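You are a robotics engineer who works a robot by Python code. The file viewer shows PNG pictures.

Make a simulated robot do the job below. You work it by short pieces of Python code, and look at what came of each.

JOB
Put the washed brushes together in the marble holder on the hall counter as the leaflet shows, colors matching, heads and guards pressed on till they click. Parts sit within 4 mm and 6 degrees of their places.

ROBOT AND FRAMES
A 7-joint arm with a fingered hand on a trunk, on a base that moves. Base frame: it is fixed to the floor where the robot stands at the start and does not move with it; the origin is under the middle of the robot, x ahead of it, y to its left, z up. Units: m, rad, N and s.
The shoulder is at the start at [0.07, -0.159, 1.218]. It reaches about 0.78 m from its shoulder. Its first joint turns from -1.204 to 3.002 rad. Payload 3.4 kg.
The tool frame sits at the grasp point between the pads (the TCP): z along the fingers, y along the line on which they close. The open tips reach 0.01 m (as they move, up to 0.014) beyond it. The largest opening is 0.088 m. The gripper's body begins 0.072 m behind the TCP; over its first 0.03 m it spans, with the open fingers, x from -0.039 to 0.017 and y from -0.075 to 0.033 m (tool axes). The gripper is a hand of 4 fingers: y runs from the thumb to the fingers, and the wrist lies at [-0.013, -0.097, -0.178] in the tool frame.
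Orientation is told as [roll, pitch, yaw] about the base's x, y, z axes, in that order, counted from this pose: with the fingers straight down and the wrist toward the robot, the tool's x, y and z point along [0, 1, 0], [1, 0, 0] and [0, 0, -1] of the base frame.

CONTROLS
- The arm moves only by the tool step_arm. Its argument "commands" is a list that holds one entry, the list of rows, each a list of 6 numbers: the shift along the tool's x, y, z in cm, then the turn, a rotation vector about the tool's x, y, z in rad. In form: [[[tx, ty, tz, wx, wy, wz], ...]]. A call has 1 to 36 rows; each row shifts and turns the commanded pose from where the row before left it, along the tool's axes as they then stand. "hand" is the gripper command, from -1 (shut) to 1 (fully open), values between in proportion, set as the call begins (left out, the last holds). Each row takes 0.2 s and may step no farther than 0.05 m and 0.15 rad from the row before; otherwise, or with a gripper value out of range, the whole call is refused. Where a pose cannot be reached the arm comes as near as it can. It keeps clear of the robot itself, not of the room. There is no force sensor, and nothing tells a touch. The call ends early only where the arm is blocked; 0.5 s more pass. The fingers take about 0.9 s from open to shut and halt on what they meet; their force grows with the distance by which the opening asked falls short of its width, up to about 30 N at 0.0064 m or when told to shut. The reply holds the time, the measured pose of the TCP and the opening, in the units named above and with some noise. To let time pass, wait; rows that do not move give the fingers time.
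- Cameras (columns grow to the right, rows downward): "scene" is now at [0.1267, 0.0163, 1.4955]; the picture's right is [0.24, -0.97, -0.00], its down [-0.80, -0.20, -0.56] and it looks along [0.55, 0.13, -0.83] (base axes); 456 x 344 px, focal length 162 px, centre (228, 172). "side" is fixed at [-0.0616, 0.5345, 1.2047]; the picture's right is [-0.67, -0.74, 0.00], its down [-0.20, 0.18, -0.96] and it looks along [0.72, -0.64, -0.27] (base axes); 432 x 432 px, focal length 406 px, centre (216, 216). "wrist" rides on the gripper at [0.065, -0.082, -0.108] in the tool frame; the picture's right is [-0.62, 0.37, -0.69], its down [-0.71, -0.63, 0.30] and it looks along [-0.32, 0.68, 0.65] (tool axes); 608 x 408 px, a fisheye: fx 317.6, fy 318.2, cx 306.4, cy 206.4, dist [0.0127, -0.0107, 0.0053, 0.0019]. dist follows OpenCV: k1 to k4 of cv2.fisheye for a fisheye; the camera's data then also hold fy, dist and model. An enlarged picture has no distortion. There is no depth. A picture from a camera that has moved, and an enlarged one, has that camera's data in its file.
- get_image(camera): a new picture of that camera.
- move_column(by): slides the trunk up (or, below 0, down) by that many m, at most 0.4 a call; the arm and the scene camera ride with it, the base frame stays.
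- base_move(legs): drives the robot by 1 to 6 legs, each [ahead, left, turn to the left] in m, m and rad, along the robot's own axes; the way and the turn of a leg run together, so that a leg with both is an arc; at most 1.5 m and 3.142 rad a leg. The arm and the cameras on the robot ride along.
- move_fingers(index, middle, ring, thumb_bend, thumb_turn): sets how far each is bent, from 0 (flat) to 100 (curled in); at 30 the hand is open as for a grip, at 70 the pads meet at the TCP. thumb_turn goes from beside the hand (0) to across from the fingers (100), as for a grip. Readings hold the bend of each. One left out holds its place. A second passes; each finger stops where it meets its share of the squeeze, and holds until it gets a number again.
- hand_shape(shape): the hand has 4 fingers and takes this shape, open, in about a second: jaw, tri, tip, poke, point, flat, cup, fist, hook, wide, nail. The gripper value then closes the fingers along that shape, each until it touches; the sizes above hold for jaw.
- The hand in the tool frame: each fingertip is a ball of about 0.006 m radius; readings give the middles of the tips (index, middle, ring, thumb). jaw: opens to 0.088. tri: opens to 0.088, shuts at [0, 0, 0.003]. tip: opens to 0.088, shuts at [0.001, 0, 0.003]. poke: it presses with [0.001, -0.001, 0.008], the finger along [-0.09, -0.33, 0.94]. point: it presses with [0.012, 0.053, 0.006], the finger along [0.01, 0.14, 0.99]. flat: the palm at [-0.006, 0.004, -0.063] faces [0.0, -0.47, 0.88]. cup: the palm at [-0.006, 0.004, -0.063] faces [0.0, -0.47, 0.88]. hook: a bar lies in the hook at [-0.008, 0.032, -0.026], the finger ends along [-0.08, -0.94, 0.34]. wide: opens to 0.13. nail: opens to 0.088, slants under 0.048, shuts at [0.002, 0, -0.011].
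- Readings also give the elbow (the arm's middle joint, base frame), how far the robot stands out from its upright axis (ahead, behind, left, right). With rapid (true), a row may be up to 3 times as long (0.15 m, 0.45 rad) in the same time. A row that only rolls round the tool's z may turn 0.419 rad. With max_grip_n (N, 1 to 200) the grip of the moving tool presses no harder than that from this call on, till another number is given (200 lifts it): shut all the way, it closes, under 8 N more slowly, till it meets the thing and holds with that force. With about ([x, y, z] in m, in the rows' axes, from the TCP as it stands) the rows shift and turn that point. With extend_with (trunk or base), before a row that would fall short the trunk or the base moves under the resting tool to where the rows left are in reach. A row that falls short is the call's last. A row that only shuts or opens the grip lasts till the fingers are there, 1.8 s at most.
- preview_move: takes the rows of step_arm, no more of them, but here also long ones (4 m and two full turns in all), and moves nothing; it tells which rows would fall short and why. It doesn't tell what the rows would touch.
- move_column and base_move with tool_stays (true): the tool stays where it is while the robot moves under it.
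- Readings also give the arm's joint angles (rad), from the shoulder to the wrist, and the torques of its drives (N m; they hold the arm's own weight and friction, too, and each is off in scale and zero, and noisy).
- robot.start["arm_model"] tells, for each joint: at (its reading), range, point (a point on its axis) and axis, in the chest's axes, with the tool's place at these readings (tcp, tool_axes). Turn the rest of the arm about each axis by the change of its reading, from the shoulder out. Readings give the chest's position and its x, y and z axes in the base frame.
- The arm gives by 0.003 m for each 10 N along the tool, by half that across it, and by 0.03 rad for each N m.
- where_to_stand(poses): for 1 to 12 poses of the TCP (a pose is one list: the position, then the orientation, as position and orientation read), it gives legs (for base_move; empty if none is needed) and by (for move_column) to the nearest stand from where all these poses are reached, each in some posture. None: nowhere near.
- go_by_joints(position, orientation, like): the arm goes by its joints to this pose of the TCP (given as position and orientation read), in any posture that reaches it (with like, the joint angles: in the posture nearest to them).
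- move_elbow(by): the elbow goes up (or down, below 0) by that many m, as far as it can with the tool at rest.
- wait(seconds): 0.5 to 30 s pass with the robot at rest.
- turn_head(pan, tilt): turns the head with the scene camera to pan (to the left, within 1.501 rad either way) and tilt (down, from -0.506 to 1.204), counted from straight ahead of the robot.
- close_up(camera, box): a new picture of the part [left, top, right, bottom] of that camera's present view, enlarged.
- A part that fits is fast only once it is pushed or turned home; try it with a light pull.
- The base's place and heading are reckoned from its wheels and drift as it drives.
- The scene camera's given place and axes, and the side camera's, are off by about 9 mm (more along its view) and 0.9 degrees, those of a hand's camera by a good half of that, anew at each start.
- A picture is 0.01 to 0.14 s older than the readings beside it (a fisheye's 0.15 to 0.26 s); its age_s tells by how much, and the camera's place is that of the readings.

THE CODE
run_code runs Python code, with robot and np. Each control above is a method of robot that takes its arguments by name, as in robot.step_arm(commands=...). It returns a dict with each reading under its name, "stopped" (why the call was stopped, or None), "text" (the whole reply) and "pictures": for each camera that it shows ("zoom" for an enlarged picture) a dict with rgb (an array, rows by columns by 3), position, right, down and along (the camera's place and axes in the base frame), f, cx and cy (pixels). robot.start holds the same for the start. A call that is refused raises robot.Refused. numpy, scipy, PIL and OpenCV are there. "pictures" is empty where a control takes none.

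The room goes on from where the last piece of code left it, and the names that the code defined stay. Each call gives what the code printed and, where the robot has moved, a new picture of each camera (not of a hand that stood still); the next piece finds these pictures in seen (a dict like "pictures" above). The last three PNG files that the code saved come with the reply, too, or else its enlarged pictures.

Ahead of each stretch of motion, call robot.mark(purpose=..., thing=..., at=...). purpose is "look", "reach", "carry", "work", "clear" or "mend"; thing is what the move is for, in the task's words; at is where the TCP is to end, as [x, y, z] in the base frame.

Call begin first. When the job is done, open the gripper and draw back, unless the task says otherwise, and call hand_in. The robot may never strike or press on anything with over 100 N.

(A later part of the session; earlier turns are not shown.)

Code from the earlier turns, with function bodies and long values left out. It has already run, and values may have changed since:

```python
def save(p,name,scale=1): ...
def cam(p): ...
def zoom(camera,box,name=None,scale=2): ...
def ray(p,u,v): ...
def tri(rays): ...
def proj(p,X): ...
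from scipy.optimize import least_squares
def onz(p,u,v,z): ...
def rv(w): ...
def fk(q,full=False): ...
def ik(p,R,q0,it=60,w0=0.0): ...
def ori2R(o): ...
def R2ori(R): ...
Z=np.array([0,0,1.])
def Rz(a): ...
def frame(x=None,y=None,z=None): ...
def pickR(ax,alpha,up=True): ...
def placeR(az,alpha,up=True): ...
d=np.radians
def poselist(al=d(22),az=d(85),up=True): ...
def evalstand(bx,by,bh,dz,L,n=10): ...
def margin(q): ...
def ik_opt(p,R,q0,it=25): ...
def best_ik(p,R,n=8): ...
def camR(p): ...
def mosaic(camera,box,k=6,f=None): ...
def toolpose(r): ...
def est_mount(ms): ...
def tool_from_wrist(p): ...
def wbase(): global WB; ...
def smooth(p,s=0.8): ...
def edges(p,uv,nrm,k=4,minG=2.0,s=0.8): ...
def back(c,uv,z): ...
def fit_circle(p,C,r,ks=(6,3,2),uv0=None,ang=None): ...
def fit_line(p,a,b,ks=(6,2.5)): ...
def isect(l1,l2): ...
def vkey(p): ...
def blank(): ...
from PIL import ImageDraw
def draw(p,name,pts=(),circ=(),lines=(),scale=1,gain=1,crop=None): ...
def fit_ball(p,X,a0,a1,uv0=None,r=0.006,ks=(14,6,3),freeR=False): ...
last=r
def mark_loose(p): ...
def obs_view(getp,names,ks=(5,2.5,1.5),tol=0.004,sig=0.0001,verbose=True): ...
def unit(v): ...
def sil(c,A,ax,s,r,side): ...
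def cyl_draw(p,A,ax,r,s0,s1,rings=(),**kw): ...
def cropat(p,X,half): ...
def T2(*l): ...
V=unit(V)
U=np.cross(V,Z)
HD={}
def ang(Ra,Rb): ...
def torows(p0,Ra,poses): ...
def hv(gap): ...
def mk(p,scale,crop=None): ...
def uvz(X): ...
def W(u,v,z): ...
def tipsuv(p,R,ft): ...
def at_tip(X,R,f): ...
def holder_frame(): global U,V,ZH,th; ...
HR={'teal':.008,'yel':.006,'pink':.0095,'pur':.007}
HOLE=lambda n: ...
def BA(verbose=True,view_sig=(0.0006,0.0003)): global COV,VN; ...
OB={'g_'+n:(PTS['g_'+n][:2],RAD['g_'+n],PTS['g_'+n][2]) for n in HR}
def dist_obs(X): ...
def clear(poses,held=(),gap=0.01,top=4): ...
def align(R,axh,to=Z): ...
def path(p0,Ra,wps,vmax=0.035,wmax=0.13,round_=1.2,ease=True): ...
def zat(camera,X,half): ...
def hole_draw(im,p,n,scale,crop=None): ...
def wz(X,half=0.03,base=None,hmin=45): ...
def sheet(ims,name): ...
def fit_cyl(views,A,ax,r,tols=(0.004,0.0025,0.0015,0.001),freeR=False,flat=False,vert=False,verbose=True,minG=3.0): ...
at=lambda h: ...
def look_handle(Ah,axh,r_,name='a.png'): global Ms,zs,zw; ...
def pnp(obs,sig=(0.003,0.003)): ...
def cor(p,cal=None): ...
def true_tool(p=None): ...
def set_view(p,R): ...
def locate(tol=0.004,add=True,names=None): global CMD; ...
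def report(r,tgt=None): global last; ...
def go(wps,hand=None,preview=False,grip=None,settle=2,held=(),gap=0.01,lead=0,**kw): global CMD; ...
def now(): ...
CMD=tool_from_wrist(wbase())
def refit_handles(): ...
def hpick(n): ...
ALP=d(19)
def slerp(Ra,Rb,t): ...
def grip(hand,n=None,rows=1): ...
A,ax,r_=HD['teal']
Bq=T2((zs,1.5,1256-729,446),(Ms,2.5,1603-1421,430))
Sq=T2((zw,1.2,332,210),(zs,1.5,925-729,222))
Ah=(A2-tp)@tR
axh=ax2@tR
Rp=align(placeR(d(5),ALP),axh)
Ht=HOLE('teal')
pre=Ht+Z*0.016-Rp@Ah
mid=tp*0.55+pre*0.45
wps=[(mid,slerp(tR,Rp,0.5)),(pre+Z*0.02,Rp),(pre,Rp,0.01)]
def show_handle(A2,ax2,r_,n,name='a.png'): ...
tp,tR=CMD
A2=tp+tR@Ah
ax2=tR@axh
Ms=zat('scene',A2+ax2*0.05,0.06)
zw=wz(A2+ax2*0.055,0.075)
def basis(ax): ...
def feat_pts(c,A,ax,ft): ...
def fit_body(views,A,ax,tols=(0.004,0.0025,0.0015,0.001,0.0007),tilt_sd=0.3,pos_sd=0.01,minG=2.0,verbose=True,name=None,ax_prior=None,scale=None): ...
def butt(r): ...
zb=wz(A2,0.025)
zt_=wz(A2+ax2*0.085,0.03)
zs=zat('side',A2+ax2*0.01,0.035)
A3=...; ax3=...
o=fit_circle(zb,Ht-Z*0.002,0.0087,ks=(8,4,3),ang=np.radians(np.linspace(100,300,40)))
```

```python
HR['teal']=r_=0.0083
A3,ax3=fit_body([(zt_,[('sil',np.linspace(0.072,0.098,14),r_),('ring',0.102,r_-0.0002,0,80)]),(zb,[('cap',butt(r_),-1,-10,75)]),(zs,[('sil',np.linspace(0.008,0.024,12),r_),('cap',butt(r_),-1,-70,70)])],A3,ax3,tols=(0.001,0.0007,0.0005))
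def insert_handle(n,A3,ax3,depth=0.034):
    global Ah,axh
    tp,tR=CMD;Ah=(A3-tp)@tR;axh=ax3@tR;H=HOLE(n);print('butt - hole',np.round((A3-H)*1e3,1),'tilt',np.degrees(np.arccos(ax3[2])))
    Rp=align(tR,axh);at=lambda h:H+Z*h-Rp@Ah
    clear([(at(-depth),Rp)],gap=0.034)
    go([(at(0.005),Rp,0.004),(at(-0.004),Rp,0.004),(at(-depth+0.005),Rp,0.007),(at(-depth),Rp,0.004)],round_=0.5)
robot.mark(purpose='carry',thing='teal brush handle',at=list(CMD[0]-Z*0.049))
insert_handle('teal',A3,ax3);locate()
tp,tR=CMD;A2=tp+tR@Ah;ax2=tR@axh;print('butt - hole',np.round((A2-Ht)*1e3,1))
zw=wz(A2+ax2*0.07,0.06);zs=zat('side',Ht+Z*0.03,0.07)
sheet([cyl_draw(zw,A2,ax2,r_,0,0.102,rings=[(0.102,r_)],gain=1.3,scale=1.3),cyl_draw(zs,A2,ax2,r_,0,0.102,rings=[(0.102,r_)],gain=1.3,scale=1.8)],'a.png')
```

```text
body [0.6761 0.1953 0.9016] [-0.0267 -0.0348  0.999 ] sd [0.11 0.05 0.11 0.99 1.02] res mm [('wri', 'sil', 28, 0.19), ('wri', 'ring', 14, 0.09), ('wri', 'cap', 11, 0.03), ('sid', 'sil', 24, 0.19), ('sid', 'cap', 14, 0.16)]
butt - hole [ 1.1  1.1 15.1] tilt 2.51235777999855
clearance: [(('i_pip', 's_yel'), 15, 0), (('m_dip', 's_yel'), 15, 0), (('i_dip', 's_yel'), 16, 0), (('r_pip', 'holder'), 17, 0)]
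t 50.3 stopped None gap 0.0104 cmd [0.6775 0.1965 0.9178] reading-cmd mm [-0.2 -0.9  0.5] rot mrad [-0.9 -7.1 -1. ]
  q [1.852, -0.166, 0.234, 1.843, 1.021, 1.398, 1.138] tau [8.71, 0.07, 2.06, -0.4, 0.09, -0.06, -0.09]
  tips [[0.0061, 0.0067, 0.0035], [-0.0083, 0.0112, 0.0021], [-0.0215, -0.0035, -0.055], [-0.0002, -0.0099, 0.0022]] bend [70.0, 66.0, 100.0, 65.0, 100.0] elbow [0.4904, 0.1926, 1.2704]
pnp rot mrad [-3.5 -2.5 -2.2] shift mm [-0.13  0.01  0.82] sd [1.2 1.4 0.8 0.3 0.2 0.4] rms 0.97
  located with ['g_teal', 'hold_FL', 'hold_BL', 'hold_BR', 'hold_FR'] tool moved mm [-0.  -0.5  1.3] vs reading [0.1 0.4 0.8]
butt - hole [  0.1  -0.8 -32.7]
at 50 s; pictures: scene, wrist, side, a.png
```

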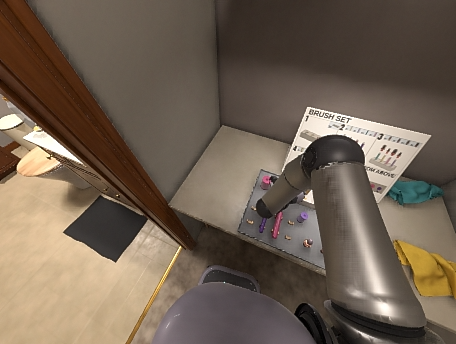

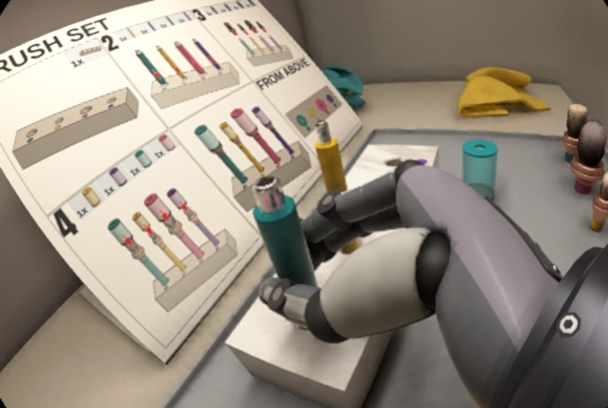

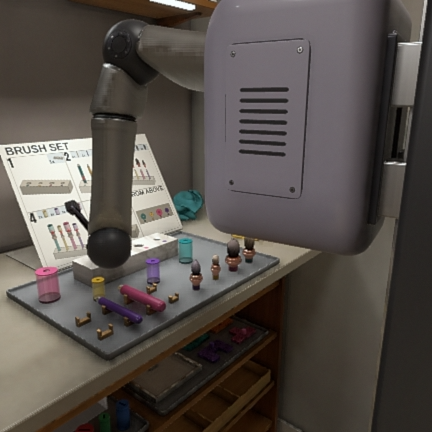

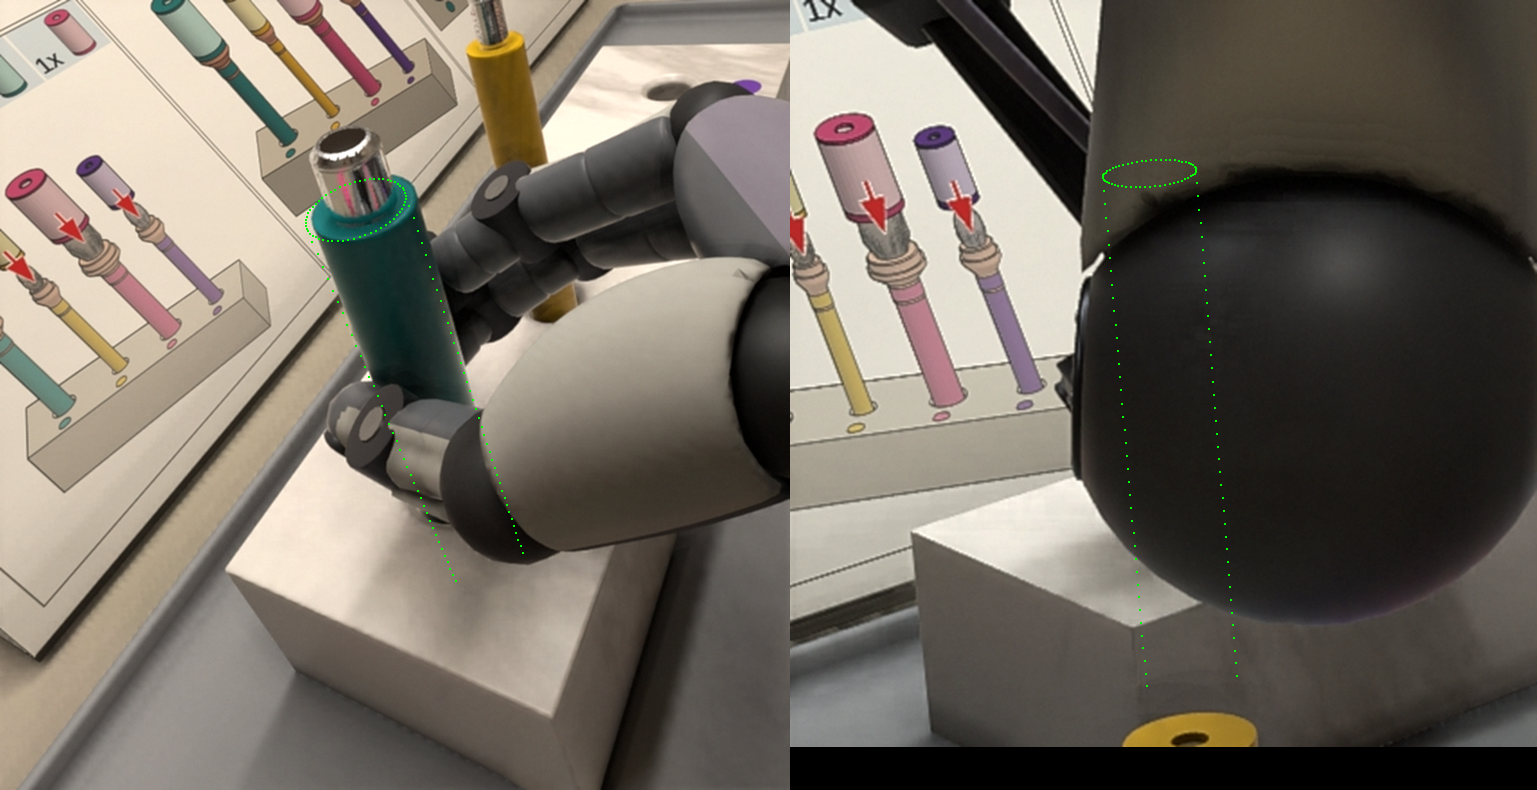

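```python
OB['s_teal']=(HOLE('teal')[:2],0.0083,ZH+0.083)
ALP=d(16)
Pt,Rt=hpick('pink');tp,tR=CMD
w1_=tp-tR[:,2]*0.035+Z*0.008
wps=[(w1_,tR,0.02),(tp-U*0.10+Z*0.05,slerp(tR,Rt,0.45)),(Pt+Z*0.065,Rt),(Pt+Z*0.03,Rt,0.018)]
go(wps,preview=True,gap=0.036);clear([(Pt,Rt)],gap=0.036)
robot.mark(purpose='clear',thing='teal brush handle',at=list(w1_))
grip(hv(0.036))
robot.mark(purpose='reach',thing='pink brush handle',at=list(Pt))
go(wps);locate()
A,ax,r_=HD['pink'];tp,tR=CMD;ft=np.array(last['fingertips'])
zw=wz(Pt,0.06);zs=zat('side',Pt+Z*0.015,0.06)
sheet([cyl_draw(zw,A,ax,r_,0,0.103,rings=[(0.103,r_)],gain=1.4,scale=1.3),draw(zs,None,circ=[(tp+tR@f,0.006,None) for f in ft],gain=1.6,scale=1.6)],'a.png')
```

```text
clearance: [(('i_tip', 's_teal'), 8, 0), (('m_tip', 's_teal'), 9, 0), (('t_tip', 's_teal'), 10, 0), (('i_dip', 's_teal'), 14, 0)]
19 every row is in reach
clearance: [(('i_tip', 'tray'), 8, 0), (('t_tip', 'tray'), 10, 0), (('m_tip', 'tray'), 12, 0), (('i_dip', 'tray'), 17, 0)]
t 51.8 stopped None gap 0.0373 cmd [0.6775 0.196  0.9191] reading-cmd mm [-2.3  0.8 -1.2] rot mrad [ 1.3 -0.9  0.2]
  q [1.852, -0.166, 0.236, 1.843, 1.021, 1.396, 1.134] tau [10.78, 0.91, 1.23, -1.24, -0.04, 0.58, 0.01]
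  tips [[0.0074, 0.0241, 0.0027], [-0.0069, 0.0241, 0.0028], [-0.021, -0.0058, -0.0468], [0.0001, -0.0252, 0.0022]] bend [54.0, 53.0, 96.0, 52.0, 100.0] elbow [0.4904, 0.1926, 1.2704]
t 55.7 stopped None gap 0.0373 cmd [0.5207 0.192  0.8938] reading-cmd mm [-0.9  2.1 -2. ] rot mrad [4.2 2.8 0.1]
  q [1.932, 0.187, 0.6, 1.789, 2.0, 1.34, -0.325] tau [10.3, -0.33, 3.54, -1.24, -0.01, 0.28, 0.09]
  tips [[0.0081, 0.0244, 0.0024], [-0.0069, 0.0241, 0.0028], [-0.021, -0.0058, -0.0468], [0.0001, -0.0252, 0.0022]] bend [54.0, 53.0, 95.0, 52.0, 100.0] elbow [0.5139, 0.1087, 1.2953]
pnp rot mrad [0.5 1.4 1.2] shift mm [-0.17  0.59  0.41] sd [1.4 1.6 0.8 0.2 0.1 0.2] rms 0.49
  located with ['dot_teal', 'g_yel', 'g_pur', 'hold_FL'] tool moved mm [-0.2  0.5  0.5] vs reading [ 0.7 -1.6  2.5]
at 56 s; pictures: scene, wrist, side, a.png
```

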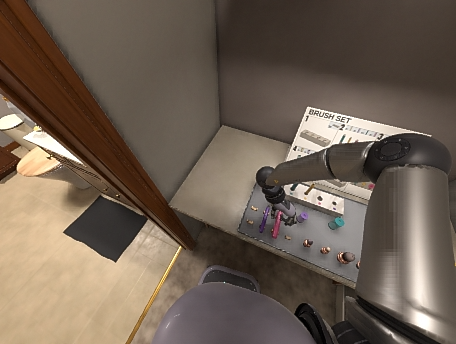

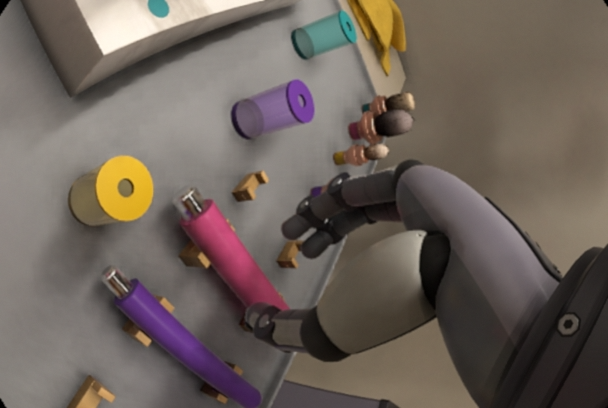

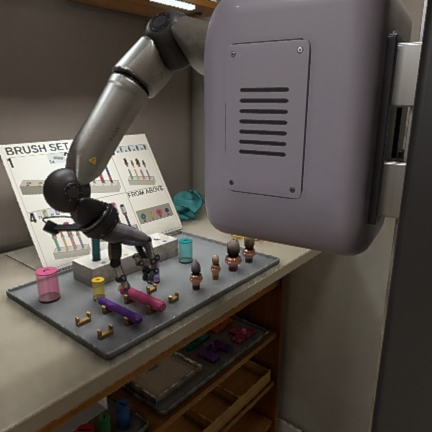

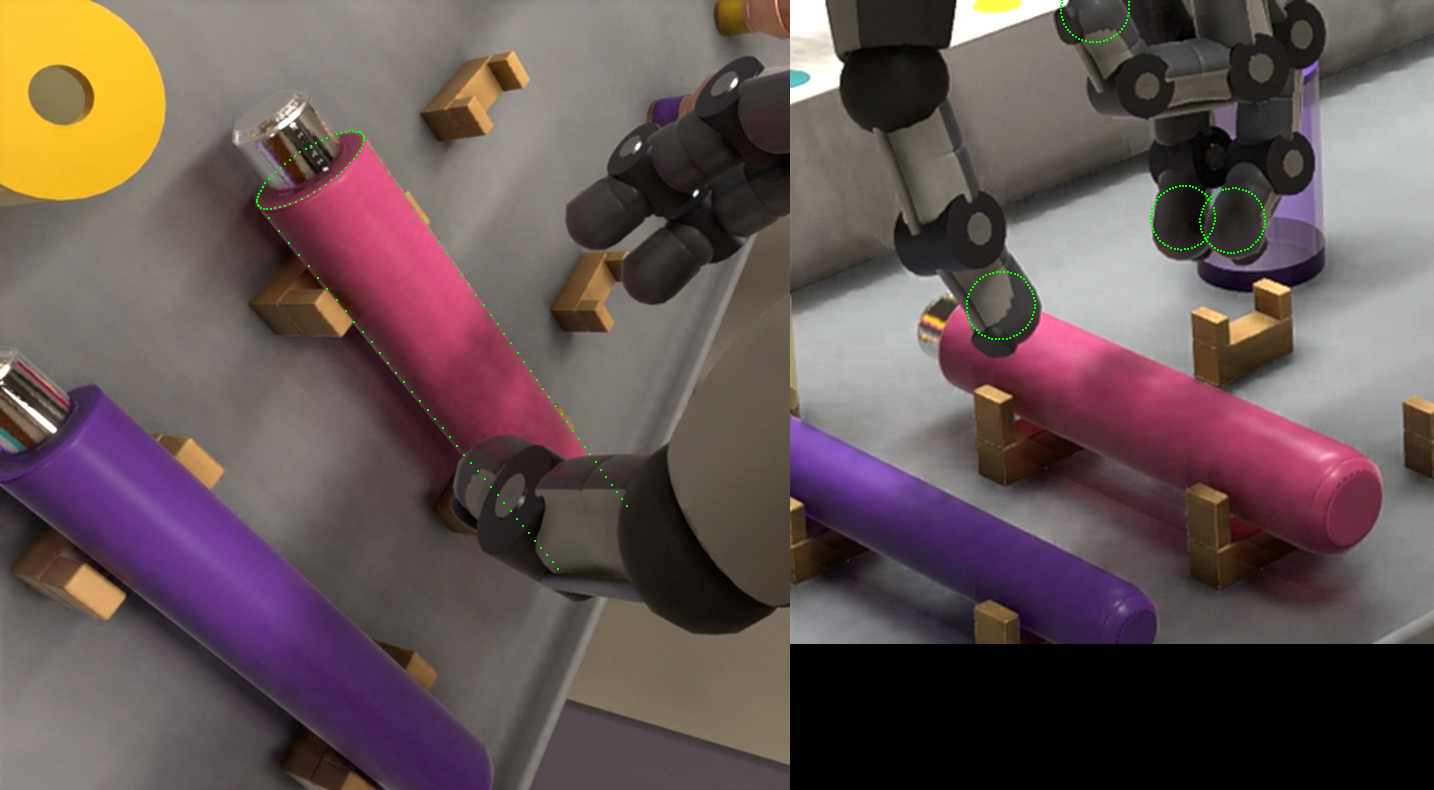

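```python
HR['pink']=r_=0.0097
Pt=Pt+Z*0.0008
go([(Pt+Z*0.012,Rt,0.012),(Pt,Rt,0.005)],settle=0)
grip(-1,14)
tp,tR=CMD;Ah=(A-ax*0.001-tp)@tR;axh=rv(np.array([0,1,0])*d(3))@(ax@tR);print(axh)
Rp=align(placeR(d(100),ALP),axh);Hp=HOLE('pink');pre=Hp+Z*0.018-Rp@Ah
held=[(Ah+axh*s,r_) for s in(0.009,0.03,0.1)]
mid=tp*0.55+pre*0.45-U*0.015;mid[2]=pre[2]+0.025
wps=[(tp+Z*0.012,tR,0.008),(tp+Z*0.05,tR,0.025),(mid,slerp(tR,Rp,0.55)),(pre+Z*0.02,Rp),(pre,Rp,0.01)]
go(wps,preview=True,held=held);clear([(pre-Z*0.051,Rp)],gap=0.034)
p0,Ra=CMD;clear(path(p0,Ra,wps)[5:],held,top=6)
```

```text
t 57.4 stopped None gap 0.0373 cmd [0.5207 0.192  0.8646] reading-cmd mm [ 0.5 -0.8 -2.1] rot mrad [ 6.3  2.4 -0.2]
  q [1.85, 0.161, 0.579, 1.728, 1.967, 1.304, -0.318] tau [10.5, -0.35, 3.67, -1.58, 0.05, 0.32, 0.0]
  tips [[0.0081, 0.0244, 0.0024], [-0.0069, 0.0241, 0.0028], [-0.021, -0.0058, -0.0468], [0.0001, -0.0252, 0.0022]] bend [54.0, 53.0, 95.0, 52.0, 100.0] elbow [0.5179, 0.116, 1.2719]
t 59.1 stopped None gap 0.0155 cmd [0.5207 0.192  0.8646] reading-cmd mm [ 0.4 -0.7 -2. ] rot mrad [6.9 2.2 0.2]
  q [1.85, 0.161, 0.579, 1.728, 1.967, 1.304, -0.318] tau [10.8, -0.33, 3.76, -1.32, 0.09, 0.35, 0.03]
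  tips [[0.0071, 0.0115, 0.0025], [-0.0063, 0.0136, 0.0037], [-0.0211, -0.0056, -0.0485], [-0.0001, -0.0139, 0.0023]] bend [65.0, 64.0, 97.0, 62.0, 100.0] elbow [0.5179, 0.116, 1.2719]
[ 9.45622479e-01  1.42659453e-17 -3.25266396e-01]
clearance: [(('held0', 'tray'), 12, 0), (('i_tip', 'tray'), 13, 0), (('held1', 'tray'), 13, 0), (('t_tip', 'tray'), 15, 0)]
26 every row is in reach
clearance: [(('r_pip', 'holder'), 9, 0), (('r_mcp', 'holder'), 13, 0), (('m_tip', 'holder'), 16, 0), (('palm', 'holder'), 18, 0)]
clearance: [(('held0', 'holder'), 17, 18), (('i_tip', 's_yel'), 29, 12), (('m_tip', 's_yel'), 30, 13), (('i_dip', 's_yel'), 34, 12), (('m_dip', 's_yel'), 35, 12), (('held1', 's_yel'), 36, 13)]
at 59 s; pictures: scene, wrist, side
```

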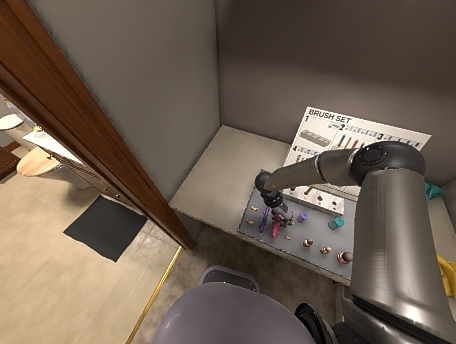

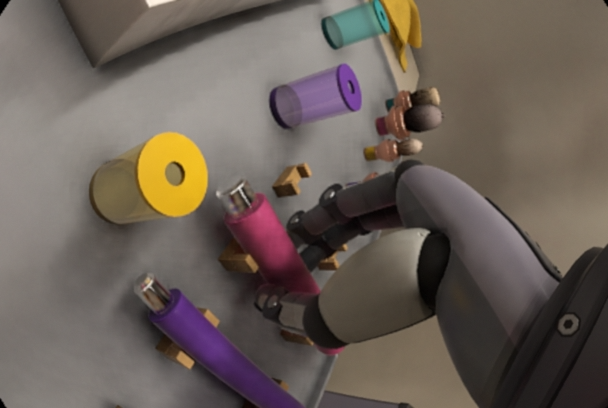

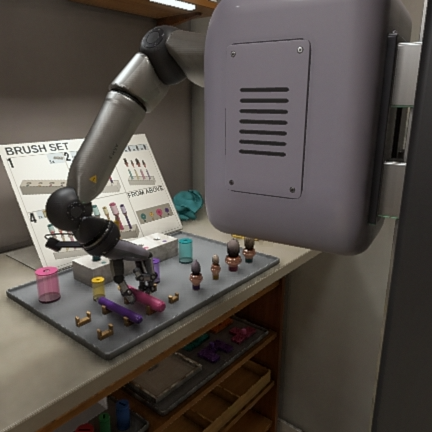

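```python
robot.mark(purpose='carry',thing='pink brush handle',at=list(pre-Z*0.051))
go(wps);locate()
tp,tR=CMD;A2=tp+tR@Ah;ax2=tR@axh
zs=zat('side',A2+ax2*0.05,0.075);Ms=zat('scene',A2+ax2*0.05,0.06);zw=wz(A2+ax2*0.055,0.075)
A3,ax3=fit_body([(zs,[('sil',np.linspace(0.008,0.05,20),r_),('sil',np.linspace(0.08,0.098,8),r_),('cap',butt(r_),-1,-70,70)]),(Ms,[('sil',np.linspace(0.008,0.045,14),r_)]),(zw,[('sil',np.linspace(0.078,0.098,10),r_)])],A2,ax2,tols=(0.007,0.005,0.003,0.0015,0.001),name='a.png')
print('butt - hole',np.round((A3-Hp)*1e3,1),'tilt',np.degrees(np.arccos(ax3[2])))
```

```text
t 64.4 stopped None gap 0.0137 cmd [0.6912 0.0849 0.9675] reading-cmd mm [-0.6 -1.6 -1.8] rot mrad [ 2.7  1.7 -2.7]
  q [1.806, 1.112, 0.429, 1.325, 0.737, -0.988, -1.051] tau [7.8, -2.82, 4.97, -1.96, 0.51, -0.55, -0.01]
  tips [[0.0079, 0.0095, 0.0033], [-0.0071, 0.0118, 0.0037], [-0.0214, -0.0035, -0.0547], [-0.0001, -0.0139, 0.0023]] bend [66.0, 65.0, 100.0, 62.0, 100.0] elbow [0.4472, -0.131, 1.2276]
pnp rot mrad [-0.6  1.7 -1.7] shift mm [-0.14 -0.35 -1.11] sd [1.1 1.4 0.5 0.3 0.1 0.4] rms 0.44
  located with ['dot_teal', 'dot_yel', 'dot_pink', 'g_pink', 'g_yel', 'hold_FL'] tool moved mm [-0.1 -0.5 -1.3] vs reading [0.4 1.1 0.6]
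body [0.6915 0.0823 0.902 ] [-0.0065  0.0121  0.9999] sd [0.36 0.21 0.15 3.7  2.95] res mm [('sid', 'sil', 40, 0.14), ('sid', 'sil', 16, 0.1), ('sid', 'cap', 14, 0.16), ('sce', 'sil', 28, 0.38), ('wri', 'sil', 20, 0.05)]
butt - hole [-0.1 -1.4 15.5] tilt 0.7887953723452117
at 64 s; pictures: scene, wrist, side, a.png
```

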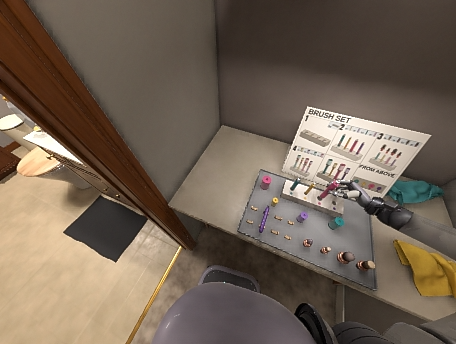

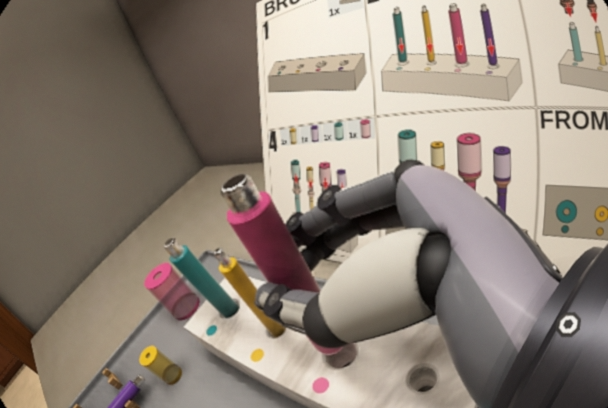

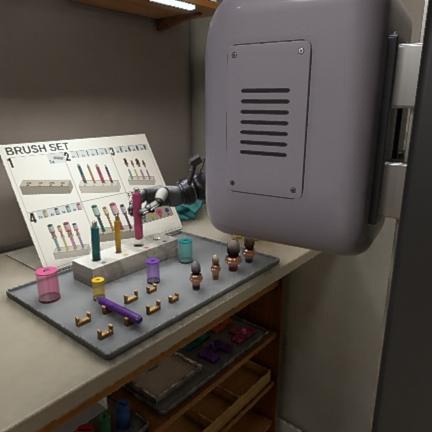

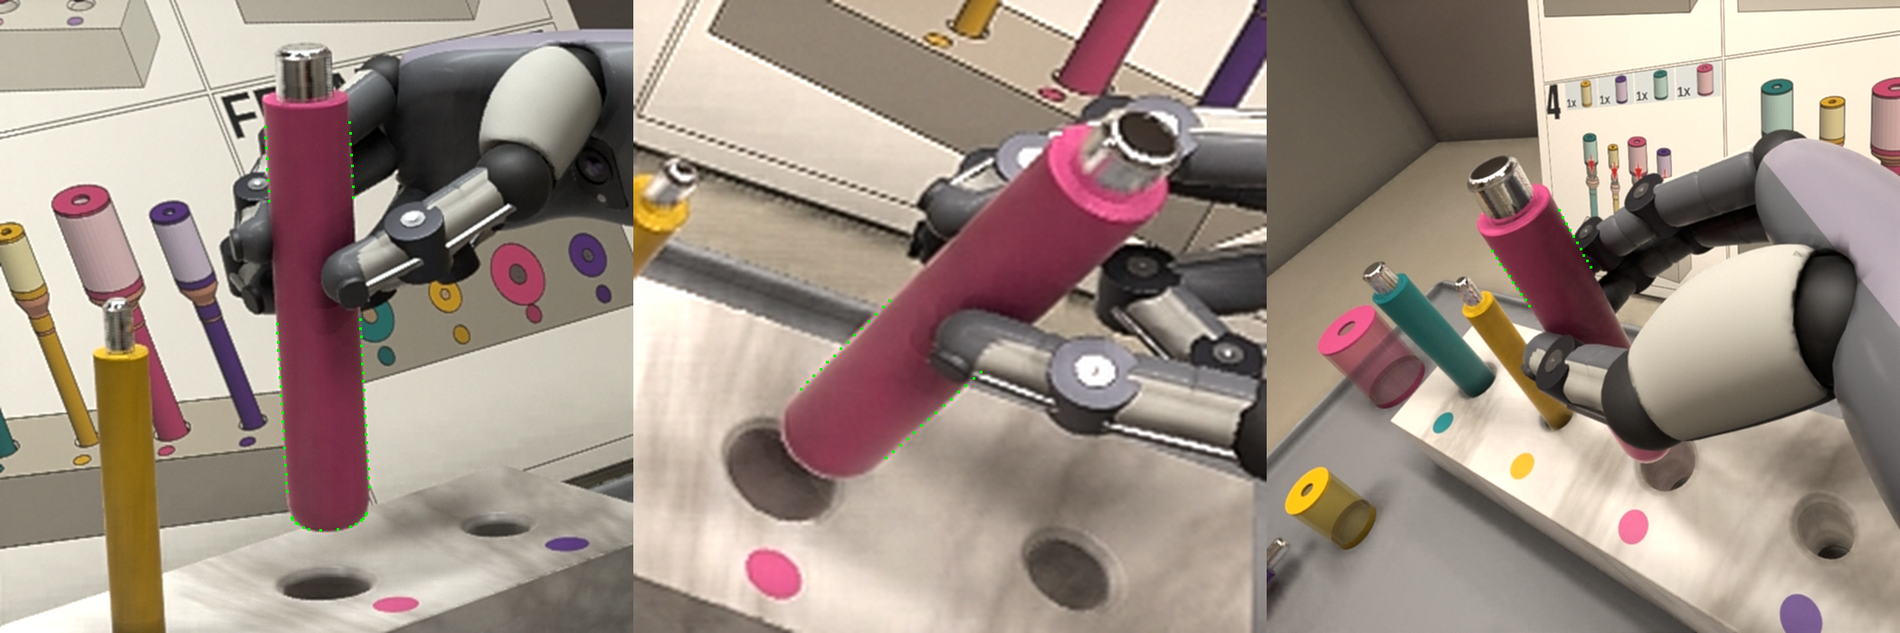

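```python
zb=wz(A3,0.025)
A3,ax3=fit_body([(zs,[('sil',np.linspace(0.008,0.05,20),r_),('sil',np.linspace(0.08,0.098,8),r_),('cap',butt(r_),-1,-70,70)]),(Ms,[('sil',np.linspace(0.008,0.035,12),r_),('sil',np.linspace(0.07,0.095,10),r_)]),(zw,[('sil',np.linspace(0.078,0.098,10),r_)]),(zb,[('cap',butt(r_),-1,0,60)])],A3,ax3,tols=(0.0015,0.001,0.0007))
insert_handle('pink',A3,ax3,0.034);locate()
tp,tR=CMD;A2=tp+tR@Ah;ax2=tR@axh;print('butt - hole',np.round((A2-Hp)*1e3,1))
zw=wz(A2+ax2*0.07,0.06);zs=zat('side',Hp+Z*0.03+V*0.03,0.09)
sheet([cyl_draw(zw,A2,ax2,r_,0,0.103,rings=[(0.103,r_)],gain=1.3,scale=1.3),cyl_draw(zs,A2,ax2,r_,0,0.103,rings=[(0.103,r_)],gain=1.3,scale=1.8)],'a.png')
```

```text
body [0.6908 0.0828 0.9023] [9.0e-04 6.3e-03 1.0e+00] sd [0.1  0.08 0.08 1.14 1.16] res mm [('sid', 'sil', 40, 0.14), ('sid', 'sil', 15, 0.08), ('sid', 'cap', 14, 0.15), ('sce', 'sil', 24, 0.34), ('sce', 'sil', 19, 0.27), ('wri', 'sil', 20, 0.04), ('wri', 'cap', 14, 0.11)]
butt - hole [-0.8 -0.9 15.8] tilt 0.3664464094345865
clearance: [(('r_pip', 'holder'), 9, 0), (('r_mcp', 'holder'), 12, 0), (('m_tip', 'holder'), 16, 0), (('palm', 'holder'), 17, 0)]
t 67.5 stopped None gap 0.0142 cmd [0.6918 0.0849 0.9164] reading-cmd mm [ 1.5 -1.6 -0.8] rot mrad [ 1.1 -4.3 -0.5]
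  q [1.545, 1.012, 0.525, 1.154, 0.857, -1.082, -1.145] tau [7.9, 0.62, 3.12, -1.81, 0.16, -0.35, -0.08]
  tips [[0.0079, 0.0095, 0.0033], [-0.0071, 0.0118, 0.0037], [-0.0214, -0.0035, -0.0547], [0.0014, -0.014, 0.0024]] bend [66.0, 65.0, 100.0, 62.0, 100.0] elbow [0.4692, -0.1075, 1.1878]
pnp rot mrad [-2.  -3.2 -1.3] shift mm [ 0.13  0.27 -0.17] sd [1.3 1.5 0.5 0.2 0.1 0.3] rms 0.47
  located with ['dot_teal', 'dot_yel', 'dot_pink', 'dot_pur', 'g_yel', 'hold_FL'] tool moved mm [ 0.6  0.  -0.2] vs reading [-0.9  1.6  0.6]
butt - hole [  0.8  -0.1 -34.2]
at 67 s; pictures: scene, wrist, side, a.png
```

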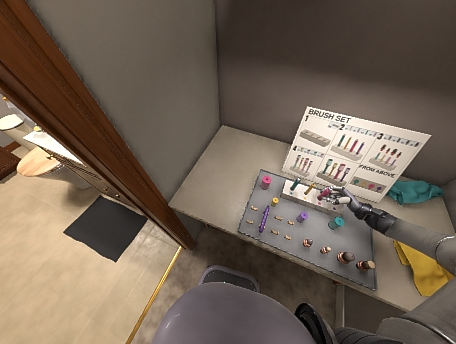

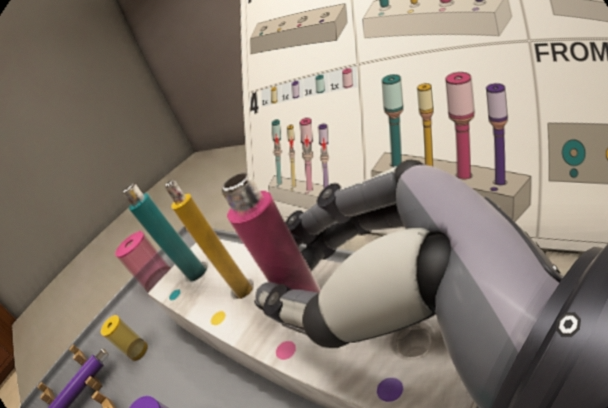

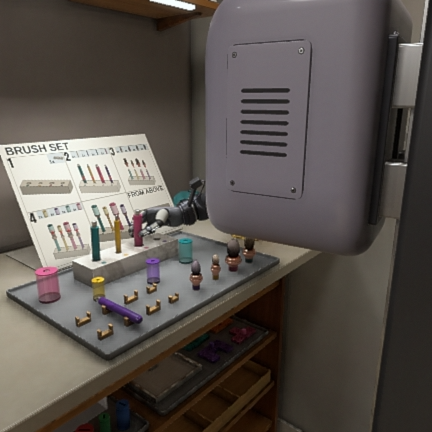

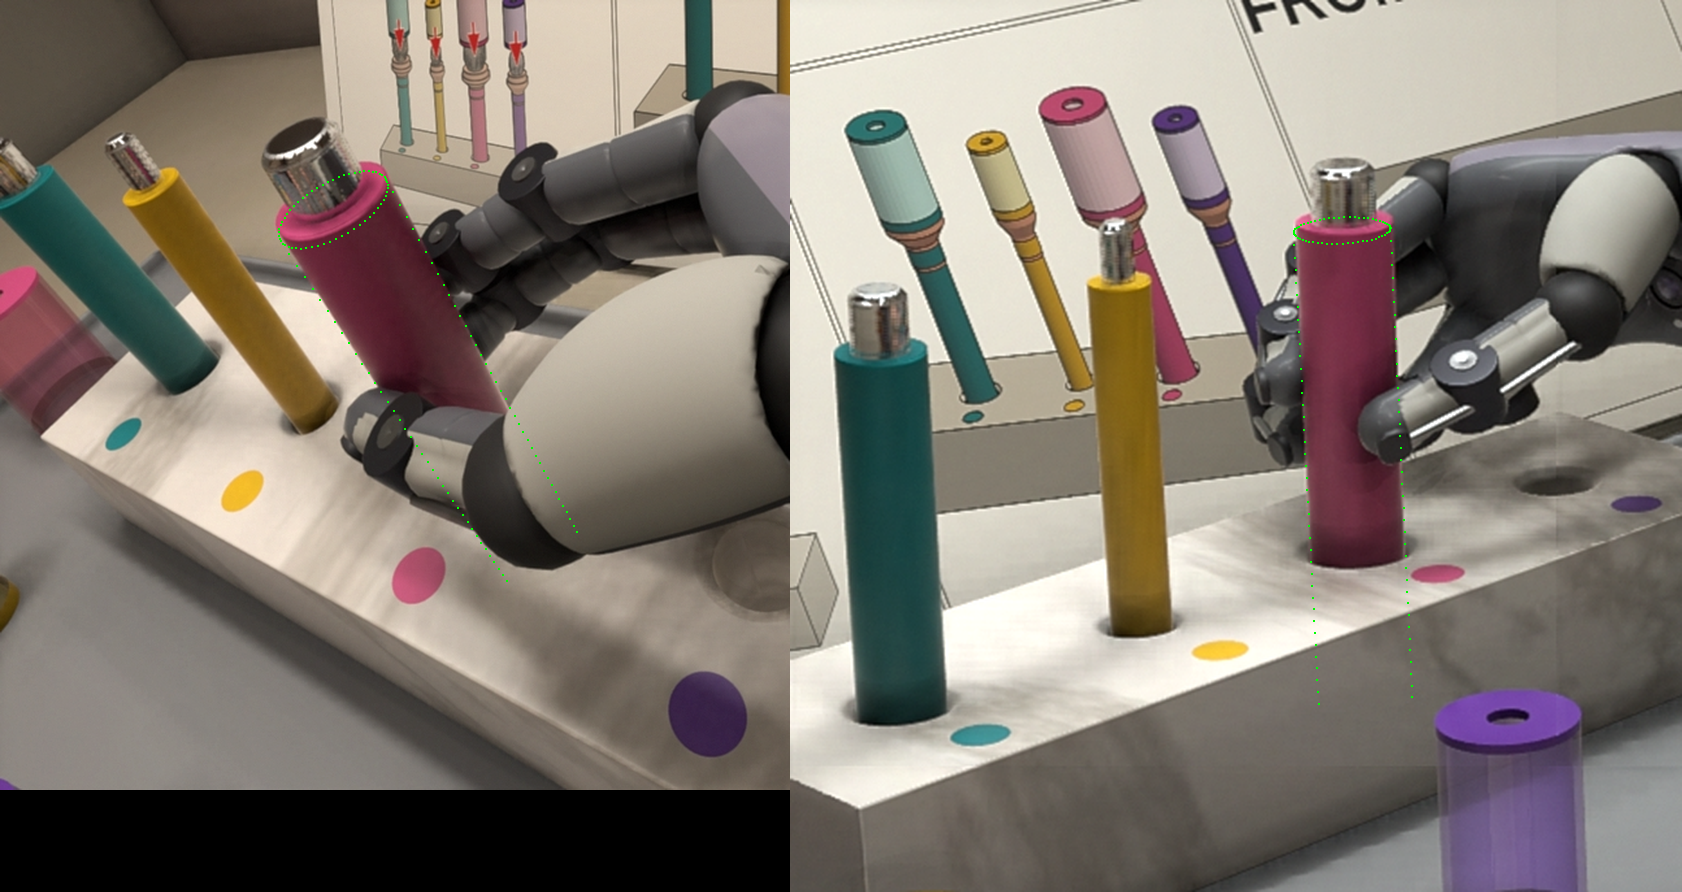

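```python
OB['s_pink']=(HOLE('pink')[:2],0.0097,ZH+0.083)
Pt,Rt=hpick('pur');tp,tR=CMD
w1_=tp-tR[:,2]*0.04+Z*0.012
wps=[(w1_,tR,0.02),(tp-U*0.075-V*0.03+Z*0.06,slerp(tR,Rt,0.2)),(Pt+Z*0.07,Rt),(Pt+Z*0.03,Rt,0.018)]
go(wps,preview=True,gap=0.034);clear([(Pt,Rt)],gap=0.034)
p0,Ra=CMD;clear(path(p0,Ra,wps)[2:],gap=0.034,top=6)
```

```text
clearance: [(('t_tip', 's_pink'), 6, 0), (('i_tip', 's_pink'), 9, 0), (('m_tip', 's_pink'), 9, 0), (('r_pip', 'holder'), 14, 0)]
25 every row is in reach
clearance: [(('i_tip', 'tray'), 5, 0), (('t_tip', 'tray'), 7, 0), (('m_tip', 'tray'), 9, 0), (('i_dip', 'tray'), 15, 0)]
clearance: [(('i_tip', 's_pink'), 11, 1), (('m_tip', 's_pink'), 16, 1), (('i_dip', 's_pink'), 20, 1), (('t_tip', 's_pink'), 26, 0), (('m_dip', 's_pink'), 26, 1), (('i_pip', 's_pink'), 34, 1)]
at 67 s; pictures: scene, wrist, side
```

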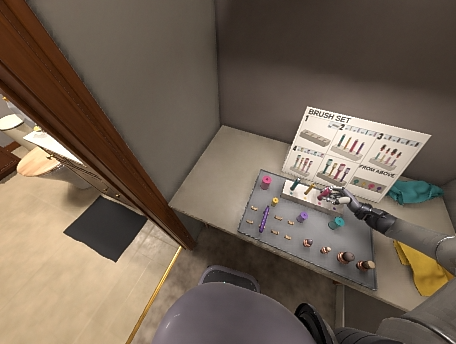

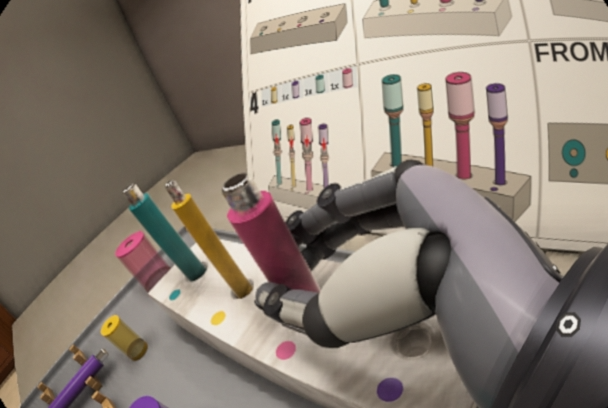

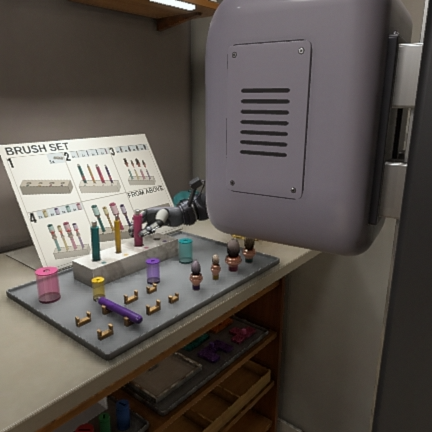

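```python
w1_=tp-tR[:,2]*0.045+Z*0.015
wps=[(w1_,tR,0.02),(tp-U*0.075-V*0.04+Z*0.065,slerp(tR,Rt,0.2)),(Pt+Z*0.07,Rt),(Pt+Z*0.03,Rt,0.018)]
robot.mark(purpose='clear',thing='pink brush handle',at=list(w1_))
grip(hv(0.034))
robot.mark(purpose='reach',thing='purple brush handle',at=list(Pt))
go(wps);locate()
A,ax,r_=HD['pur'];tp,tR=CMD;ft=np.array(last['fingertips'])
zw=wz(Pt,0.06);zs=zat('side',Pt+Z*0.015,0.06)
sheet([cyl_draw(zw,A,ax,r_,0,0.103,rings=[(0.103,r_)],gain=1.4,scale=1.3),draw(zs,None,circ=[(tp+tR@f,0.006,None) for f in ft],gain=1.6,scale=1.6)],'a.png')
```

```text
t 68.8 stopped None gap 0.0345 cmd [0.6924 0.085  0.9161] reading-cmd mm [-0.7 -1.6 -0.7] rot mrad [ 0.3 -0.7  0.2]
  q [1.543, 1.012, 0.525, 1.157, 0.859, -1.08, -1.147] tau [8.35, -0.36, 3.93, -2.34, 0.4, -0.72, 0.05]
  tips [[0.007, 0.0227, 0.0031], [-0.007, 0.0235, 0.003], [-0.0212, -0.0063, -0.0483], [0.0001, -0.0249, 0.0022]] bend [55.0, 54.0, 96.0, 54.0, 100.0] elbow [0.4657, -0.1077, 1.1893]
t 74.7 stopped None gap 0.0353 cmd [0.5127 0.2411 0.8911] reading-cmd mm [-1.9  0.4 -0.4] rot mrad [5.6 2.1 2.4]
  q [1.646, 0.271, 0.981, 1.662, -1.361, -1.667, 2.934] tau [10.63, -0.49, 5.01, -0.95, 0.15, -0.44, 0.02]
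  tips [[0.007, 0.0227, 0.0031], [-0.007, 0.0235, 0.003], [-0.0211, -0.0063, -0.0469], [0.0001, -0.0249, 0.0022]] bend [55.0, 54.0, 95.0, 53.0, 100.0] elbow [0.5244, 0.0948, 1.2233]
pnp rot mrad [3.7 2.6 3.8] shift mm [-1.01  0.98  1.36] sd [0.9 1.7 0.4 0.2 0.2 0.3] rms 0.72
  located with ['g_yel', 'g_pur', 'g_teal', 'hold_FL'] tool moved mm [-0.9  1.   1.2] vs reading [1.  0.6 1.7]
at 75 s; pictures: scene, wrist, side, a.png
```

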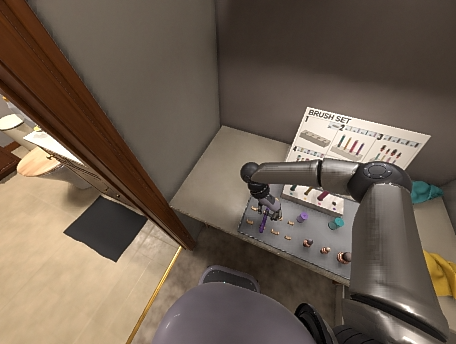

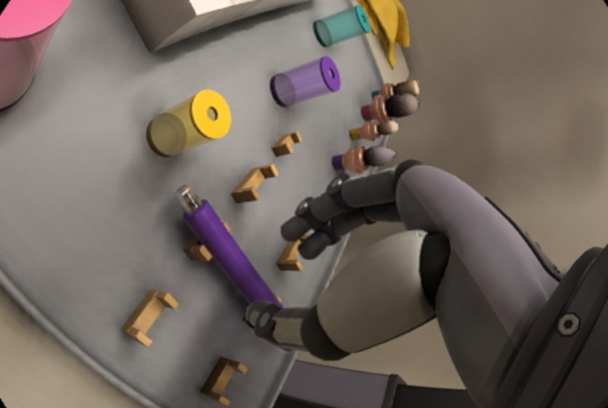

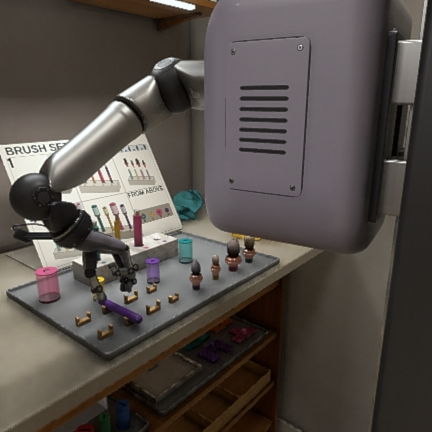

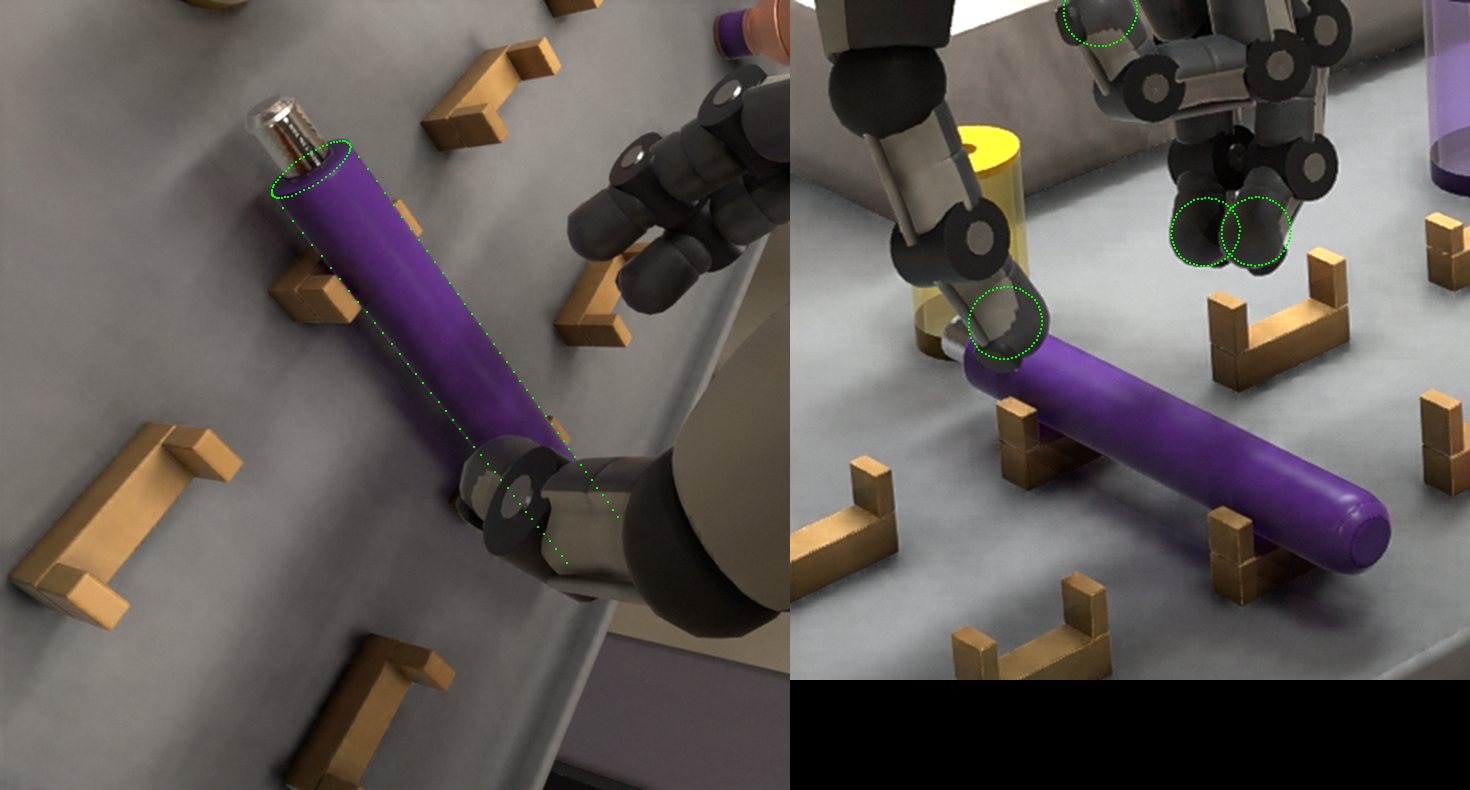

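```python
Pt=Pt+Z*0.0005
tp,tR=CMD
Ah=(A-ax*0.001-Pt)@Rt;axh=rv(np.array([0,1,0])*d(3))@(ax@Rt)
Rp=align(placeR(d(100),ALP),axh);Hu=HOLE('pur');pre=Hu+Z*0.018-Rp@Ah
held=[(Ah+axh*s,r_) for s in(0.009,0.03,0.1)]
mid=Pt*0.5+pre*0.5-U*0.015;mid[2]=pre[2]+0.03
wps=[(Pt+Z*0.012,Rt,0.008),(Pt+Z*0.05,Rt,0.025),(mid,slerp(Rt,Rp,0.55)),(pre+Z*0.02,Rp),(pre,Rp,0.01)]
print(robot.preview_move(commands=[torows(tp,tR,[(Pt,Rt)]+path(Pt,Rt,wps)+[(pre-Z*0.052,Rp)])])['text'])
clear(path(Pt,Rt,wps)[5:],held,top=6);clear([(pre-Z*0.051,Rp)],gap=0.034)
```

```text
every row is in reach
fingertips at the last pose, as now bent (base frame): [[0.719, 0.041, 0.922], [0.721, 0.036, 0.908], [0.71, -0.022, 0.911], [0.676, 0.023, 0.915]]
clearance: [(('m_tip', 's_pink'), 16, 12), (('m_dip', 's_pink'), 18, 12), (('held0', 'holder'), 20, 18), (('i_tip', 's_pink'), 21, 13), (('i_dip', 's_pink'), 25, 12), (('held1', 's_pink'), 25, 13)]
clearance: [(('r_pip', 'holder'), 9, 0), (('m_tip', 'holder'), 16, 0), (('m_dip', 'holder'), 18, 0), (('m_pip', 'holder'), 22, 0)]
at 75 s; pictures: scene, wrist, side
```

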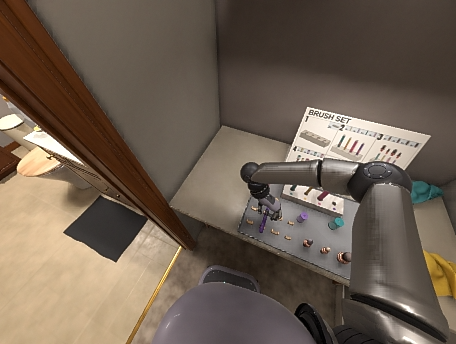

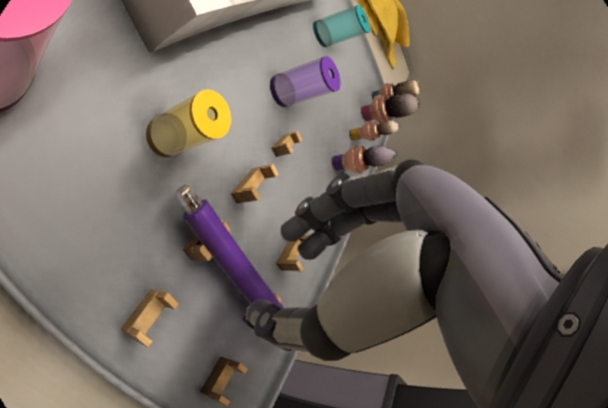

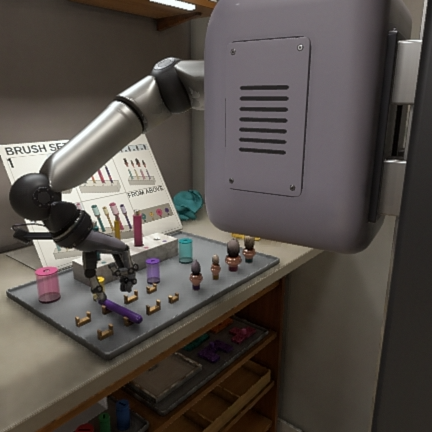

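```python
mid=Pt*0.45+pre*0.55-U*0.03-V*0.012;mid[2]=pre[2]+0.035
wps=[(Pt+Z*0.012,Rt,0.008),(Pt+Z*0.05,Rt,0.025),(mid,slerp(Rt,Rp,0.6)),(pre+Z*0.022,Rp),(pre,Rp,0.01)]
clear(path(Pt,Rt,wps)[5:],held,top=6)
go([(Pt+Z*0.012,Rt,0.012),(Pt,Rt,0.005)],settle=0)
grip(-1,14)
assert 0.005<last['finger_gap']<0.016
robot.mark(purpose='carry',thing='purple brush handle',at=list(pre-Z*0.051))
go(wps);locate()
tp,tR=CMD;A2=tp+tR@Ah;ax2=tR@axh
zs=zat('side',A2+ax2*0.05,0.075);Ms=zat('scene',A2+ax2*0.05,0.06);zw=wz(A2+ax2*0.055,0.075)
A3,ax3=fit_body([(zs,[('sil',np.linspace(0.008,0.05,20),r_),('sil',np.linspace(0.08,0.098,8),r_),('cap',butt(r_),-1,-70,70)]),(Ms,[('sil',np.linspace(0.008,0.04,14),r_)]),(zw,[('sil',np.linspace(0.078,0.098,10),r_)])],A2,ax2,tols=(0.006,0.004,0.003,0.0015,0.001),name='a.png')
print('butt - hole',np.round((A3-Hu)*1e3,1),'tilt',np.degrees(np.arccos(ax3[2])))
```

```text
clearance: [(('held0', 'holder'), 20, 18), (('m_tip', 's_pink'), 22, 13), (('i_tip', 's_pink'), 27, 13), (('m_dip', 's_pink'), 27, 12), (('held1', 's_pink'), 30, 13), (('i_dip', 's_pink'), 31, 12)]
t 76.2 stopped None gap 0.0353 cmd [0.5127 0.2411 0.8616] reading-cmd mm [-1.   0.2  0.8] rot mrad [-1.3 -0.7  2.2]
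  q [1.592, 0.234, 0.937, 1.597, -1.389, -1.62, 2.922] tau [10.68, -0.61, 4.79, -0.88, 0.06, -0.44, 0.05]
  tips [[0.007, 0.0227, 0.0031], [-0.007, 0.0235, 0.003], [-0.0211, -0.0063, -0.0469], [0.0001, -0.0249, 0.0022]] bend [55.0, 54.0, 95.0, 53.0, 100.0] elbow [0.5237, 0.104, 1.2115]
t 78.1 stopped None gap 0.0089 cmd [0.5127 0.2411 0.8616] reading-cmd mm [-0.7 -0.3  0.8] rot mrad [-1.3 -0.8  2.9]
  q [1.592, 0.234, 0.937, 1.597, -1.389, -1.62, 2.92] tau [11.01, -0.95, 5.42, -0.5, 0.22, -0.3, 0.02]
  tips [[0.0083, 0.0087, 0.0028], [-0.008, 0.0088, 0.0036], [-0.0208, -0.0061, -0.049], [-0.0001, -0.013, 0.0021]] bend [68.0, 67.0, 98.0, 64.0, 100.0] elbow [0.5237, 0.104, 1.2115]
t 83.9 stopped None gap 0.0087 cmd [0.6994 0.0299 0.9674] reading-cmd mm [-0.6 -1.7  0.1] rot mrad [-0.5 -1.6 -4.8]
  q [1.698, 1.164, 0.532, 1.127, 0.618, -1.136, -0.944] tau [7.72, -1.71, 4.47, -2.13, 0.48, -0.48, 0.04]
  tips [[0.0071, 0.0082, 0.0016], [-0.009, 0.0081, 0.0044], [-0.0219, -0.0038, -0.0549], [-0.0011, -0.0137, 0.0021]] bend [70.0, 68.0, 100.0, 64.0, 100.0] elbow [0.4408, -0.1394, 1.2102]
pnp rot mrad [-1.2 -1.2 -4.4] shift mm [-0.1  -1.05 -0.63] sd [0.6 1.1 0.3 0.2 0.1 0.2] rms 0.31
  located with ['dot_teal', 'dot_yel', 'dot_pink', 'dot_pur', 'g_pink', 'g_yel', 'g_pur', 'hold_FL'] tool moved mm [ 0.5 -1.4 -0.7] vs reading [ 1.1  0.4 -0.8]
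body [0.6953 0.0341 0.9023] [ 0.04   -0.0919  0.995 ] sd [0.45 0.29 0.18 4.53 4.16] res mm [('sid', 'sil', 40, 0.07), ('sid', 'sil', 16, 0.19), ('sid', 'cap', 14, 0.13), ('sce', 'sil', 28, 0.24), ('wri', 'sil', 20, 0.09)]
butt - hole [-4.6  5.7 15.9] tilt 5.751765107921818
at 84 s; pictures: scene, wrist, side, a.png
```

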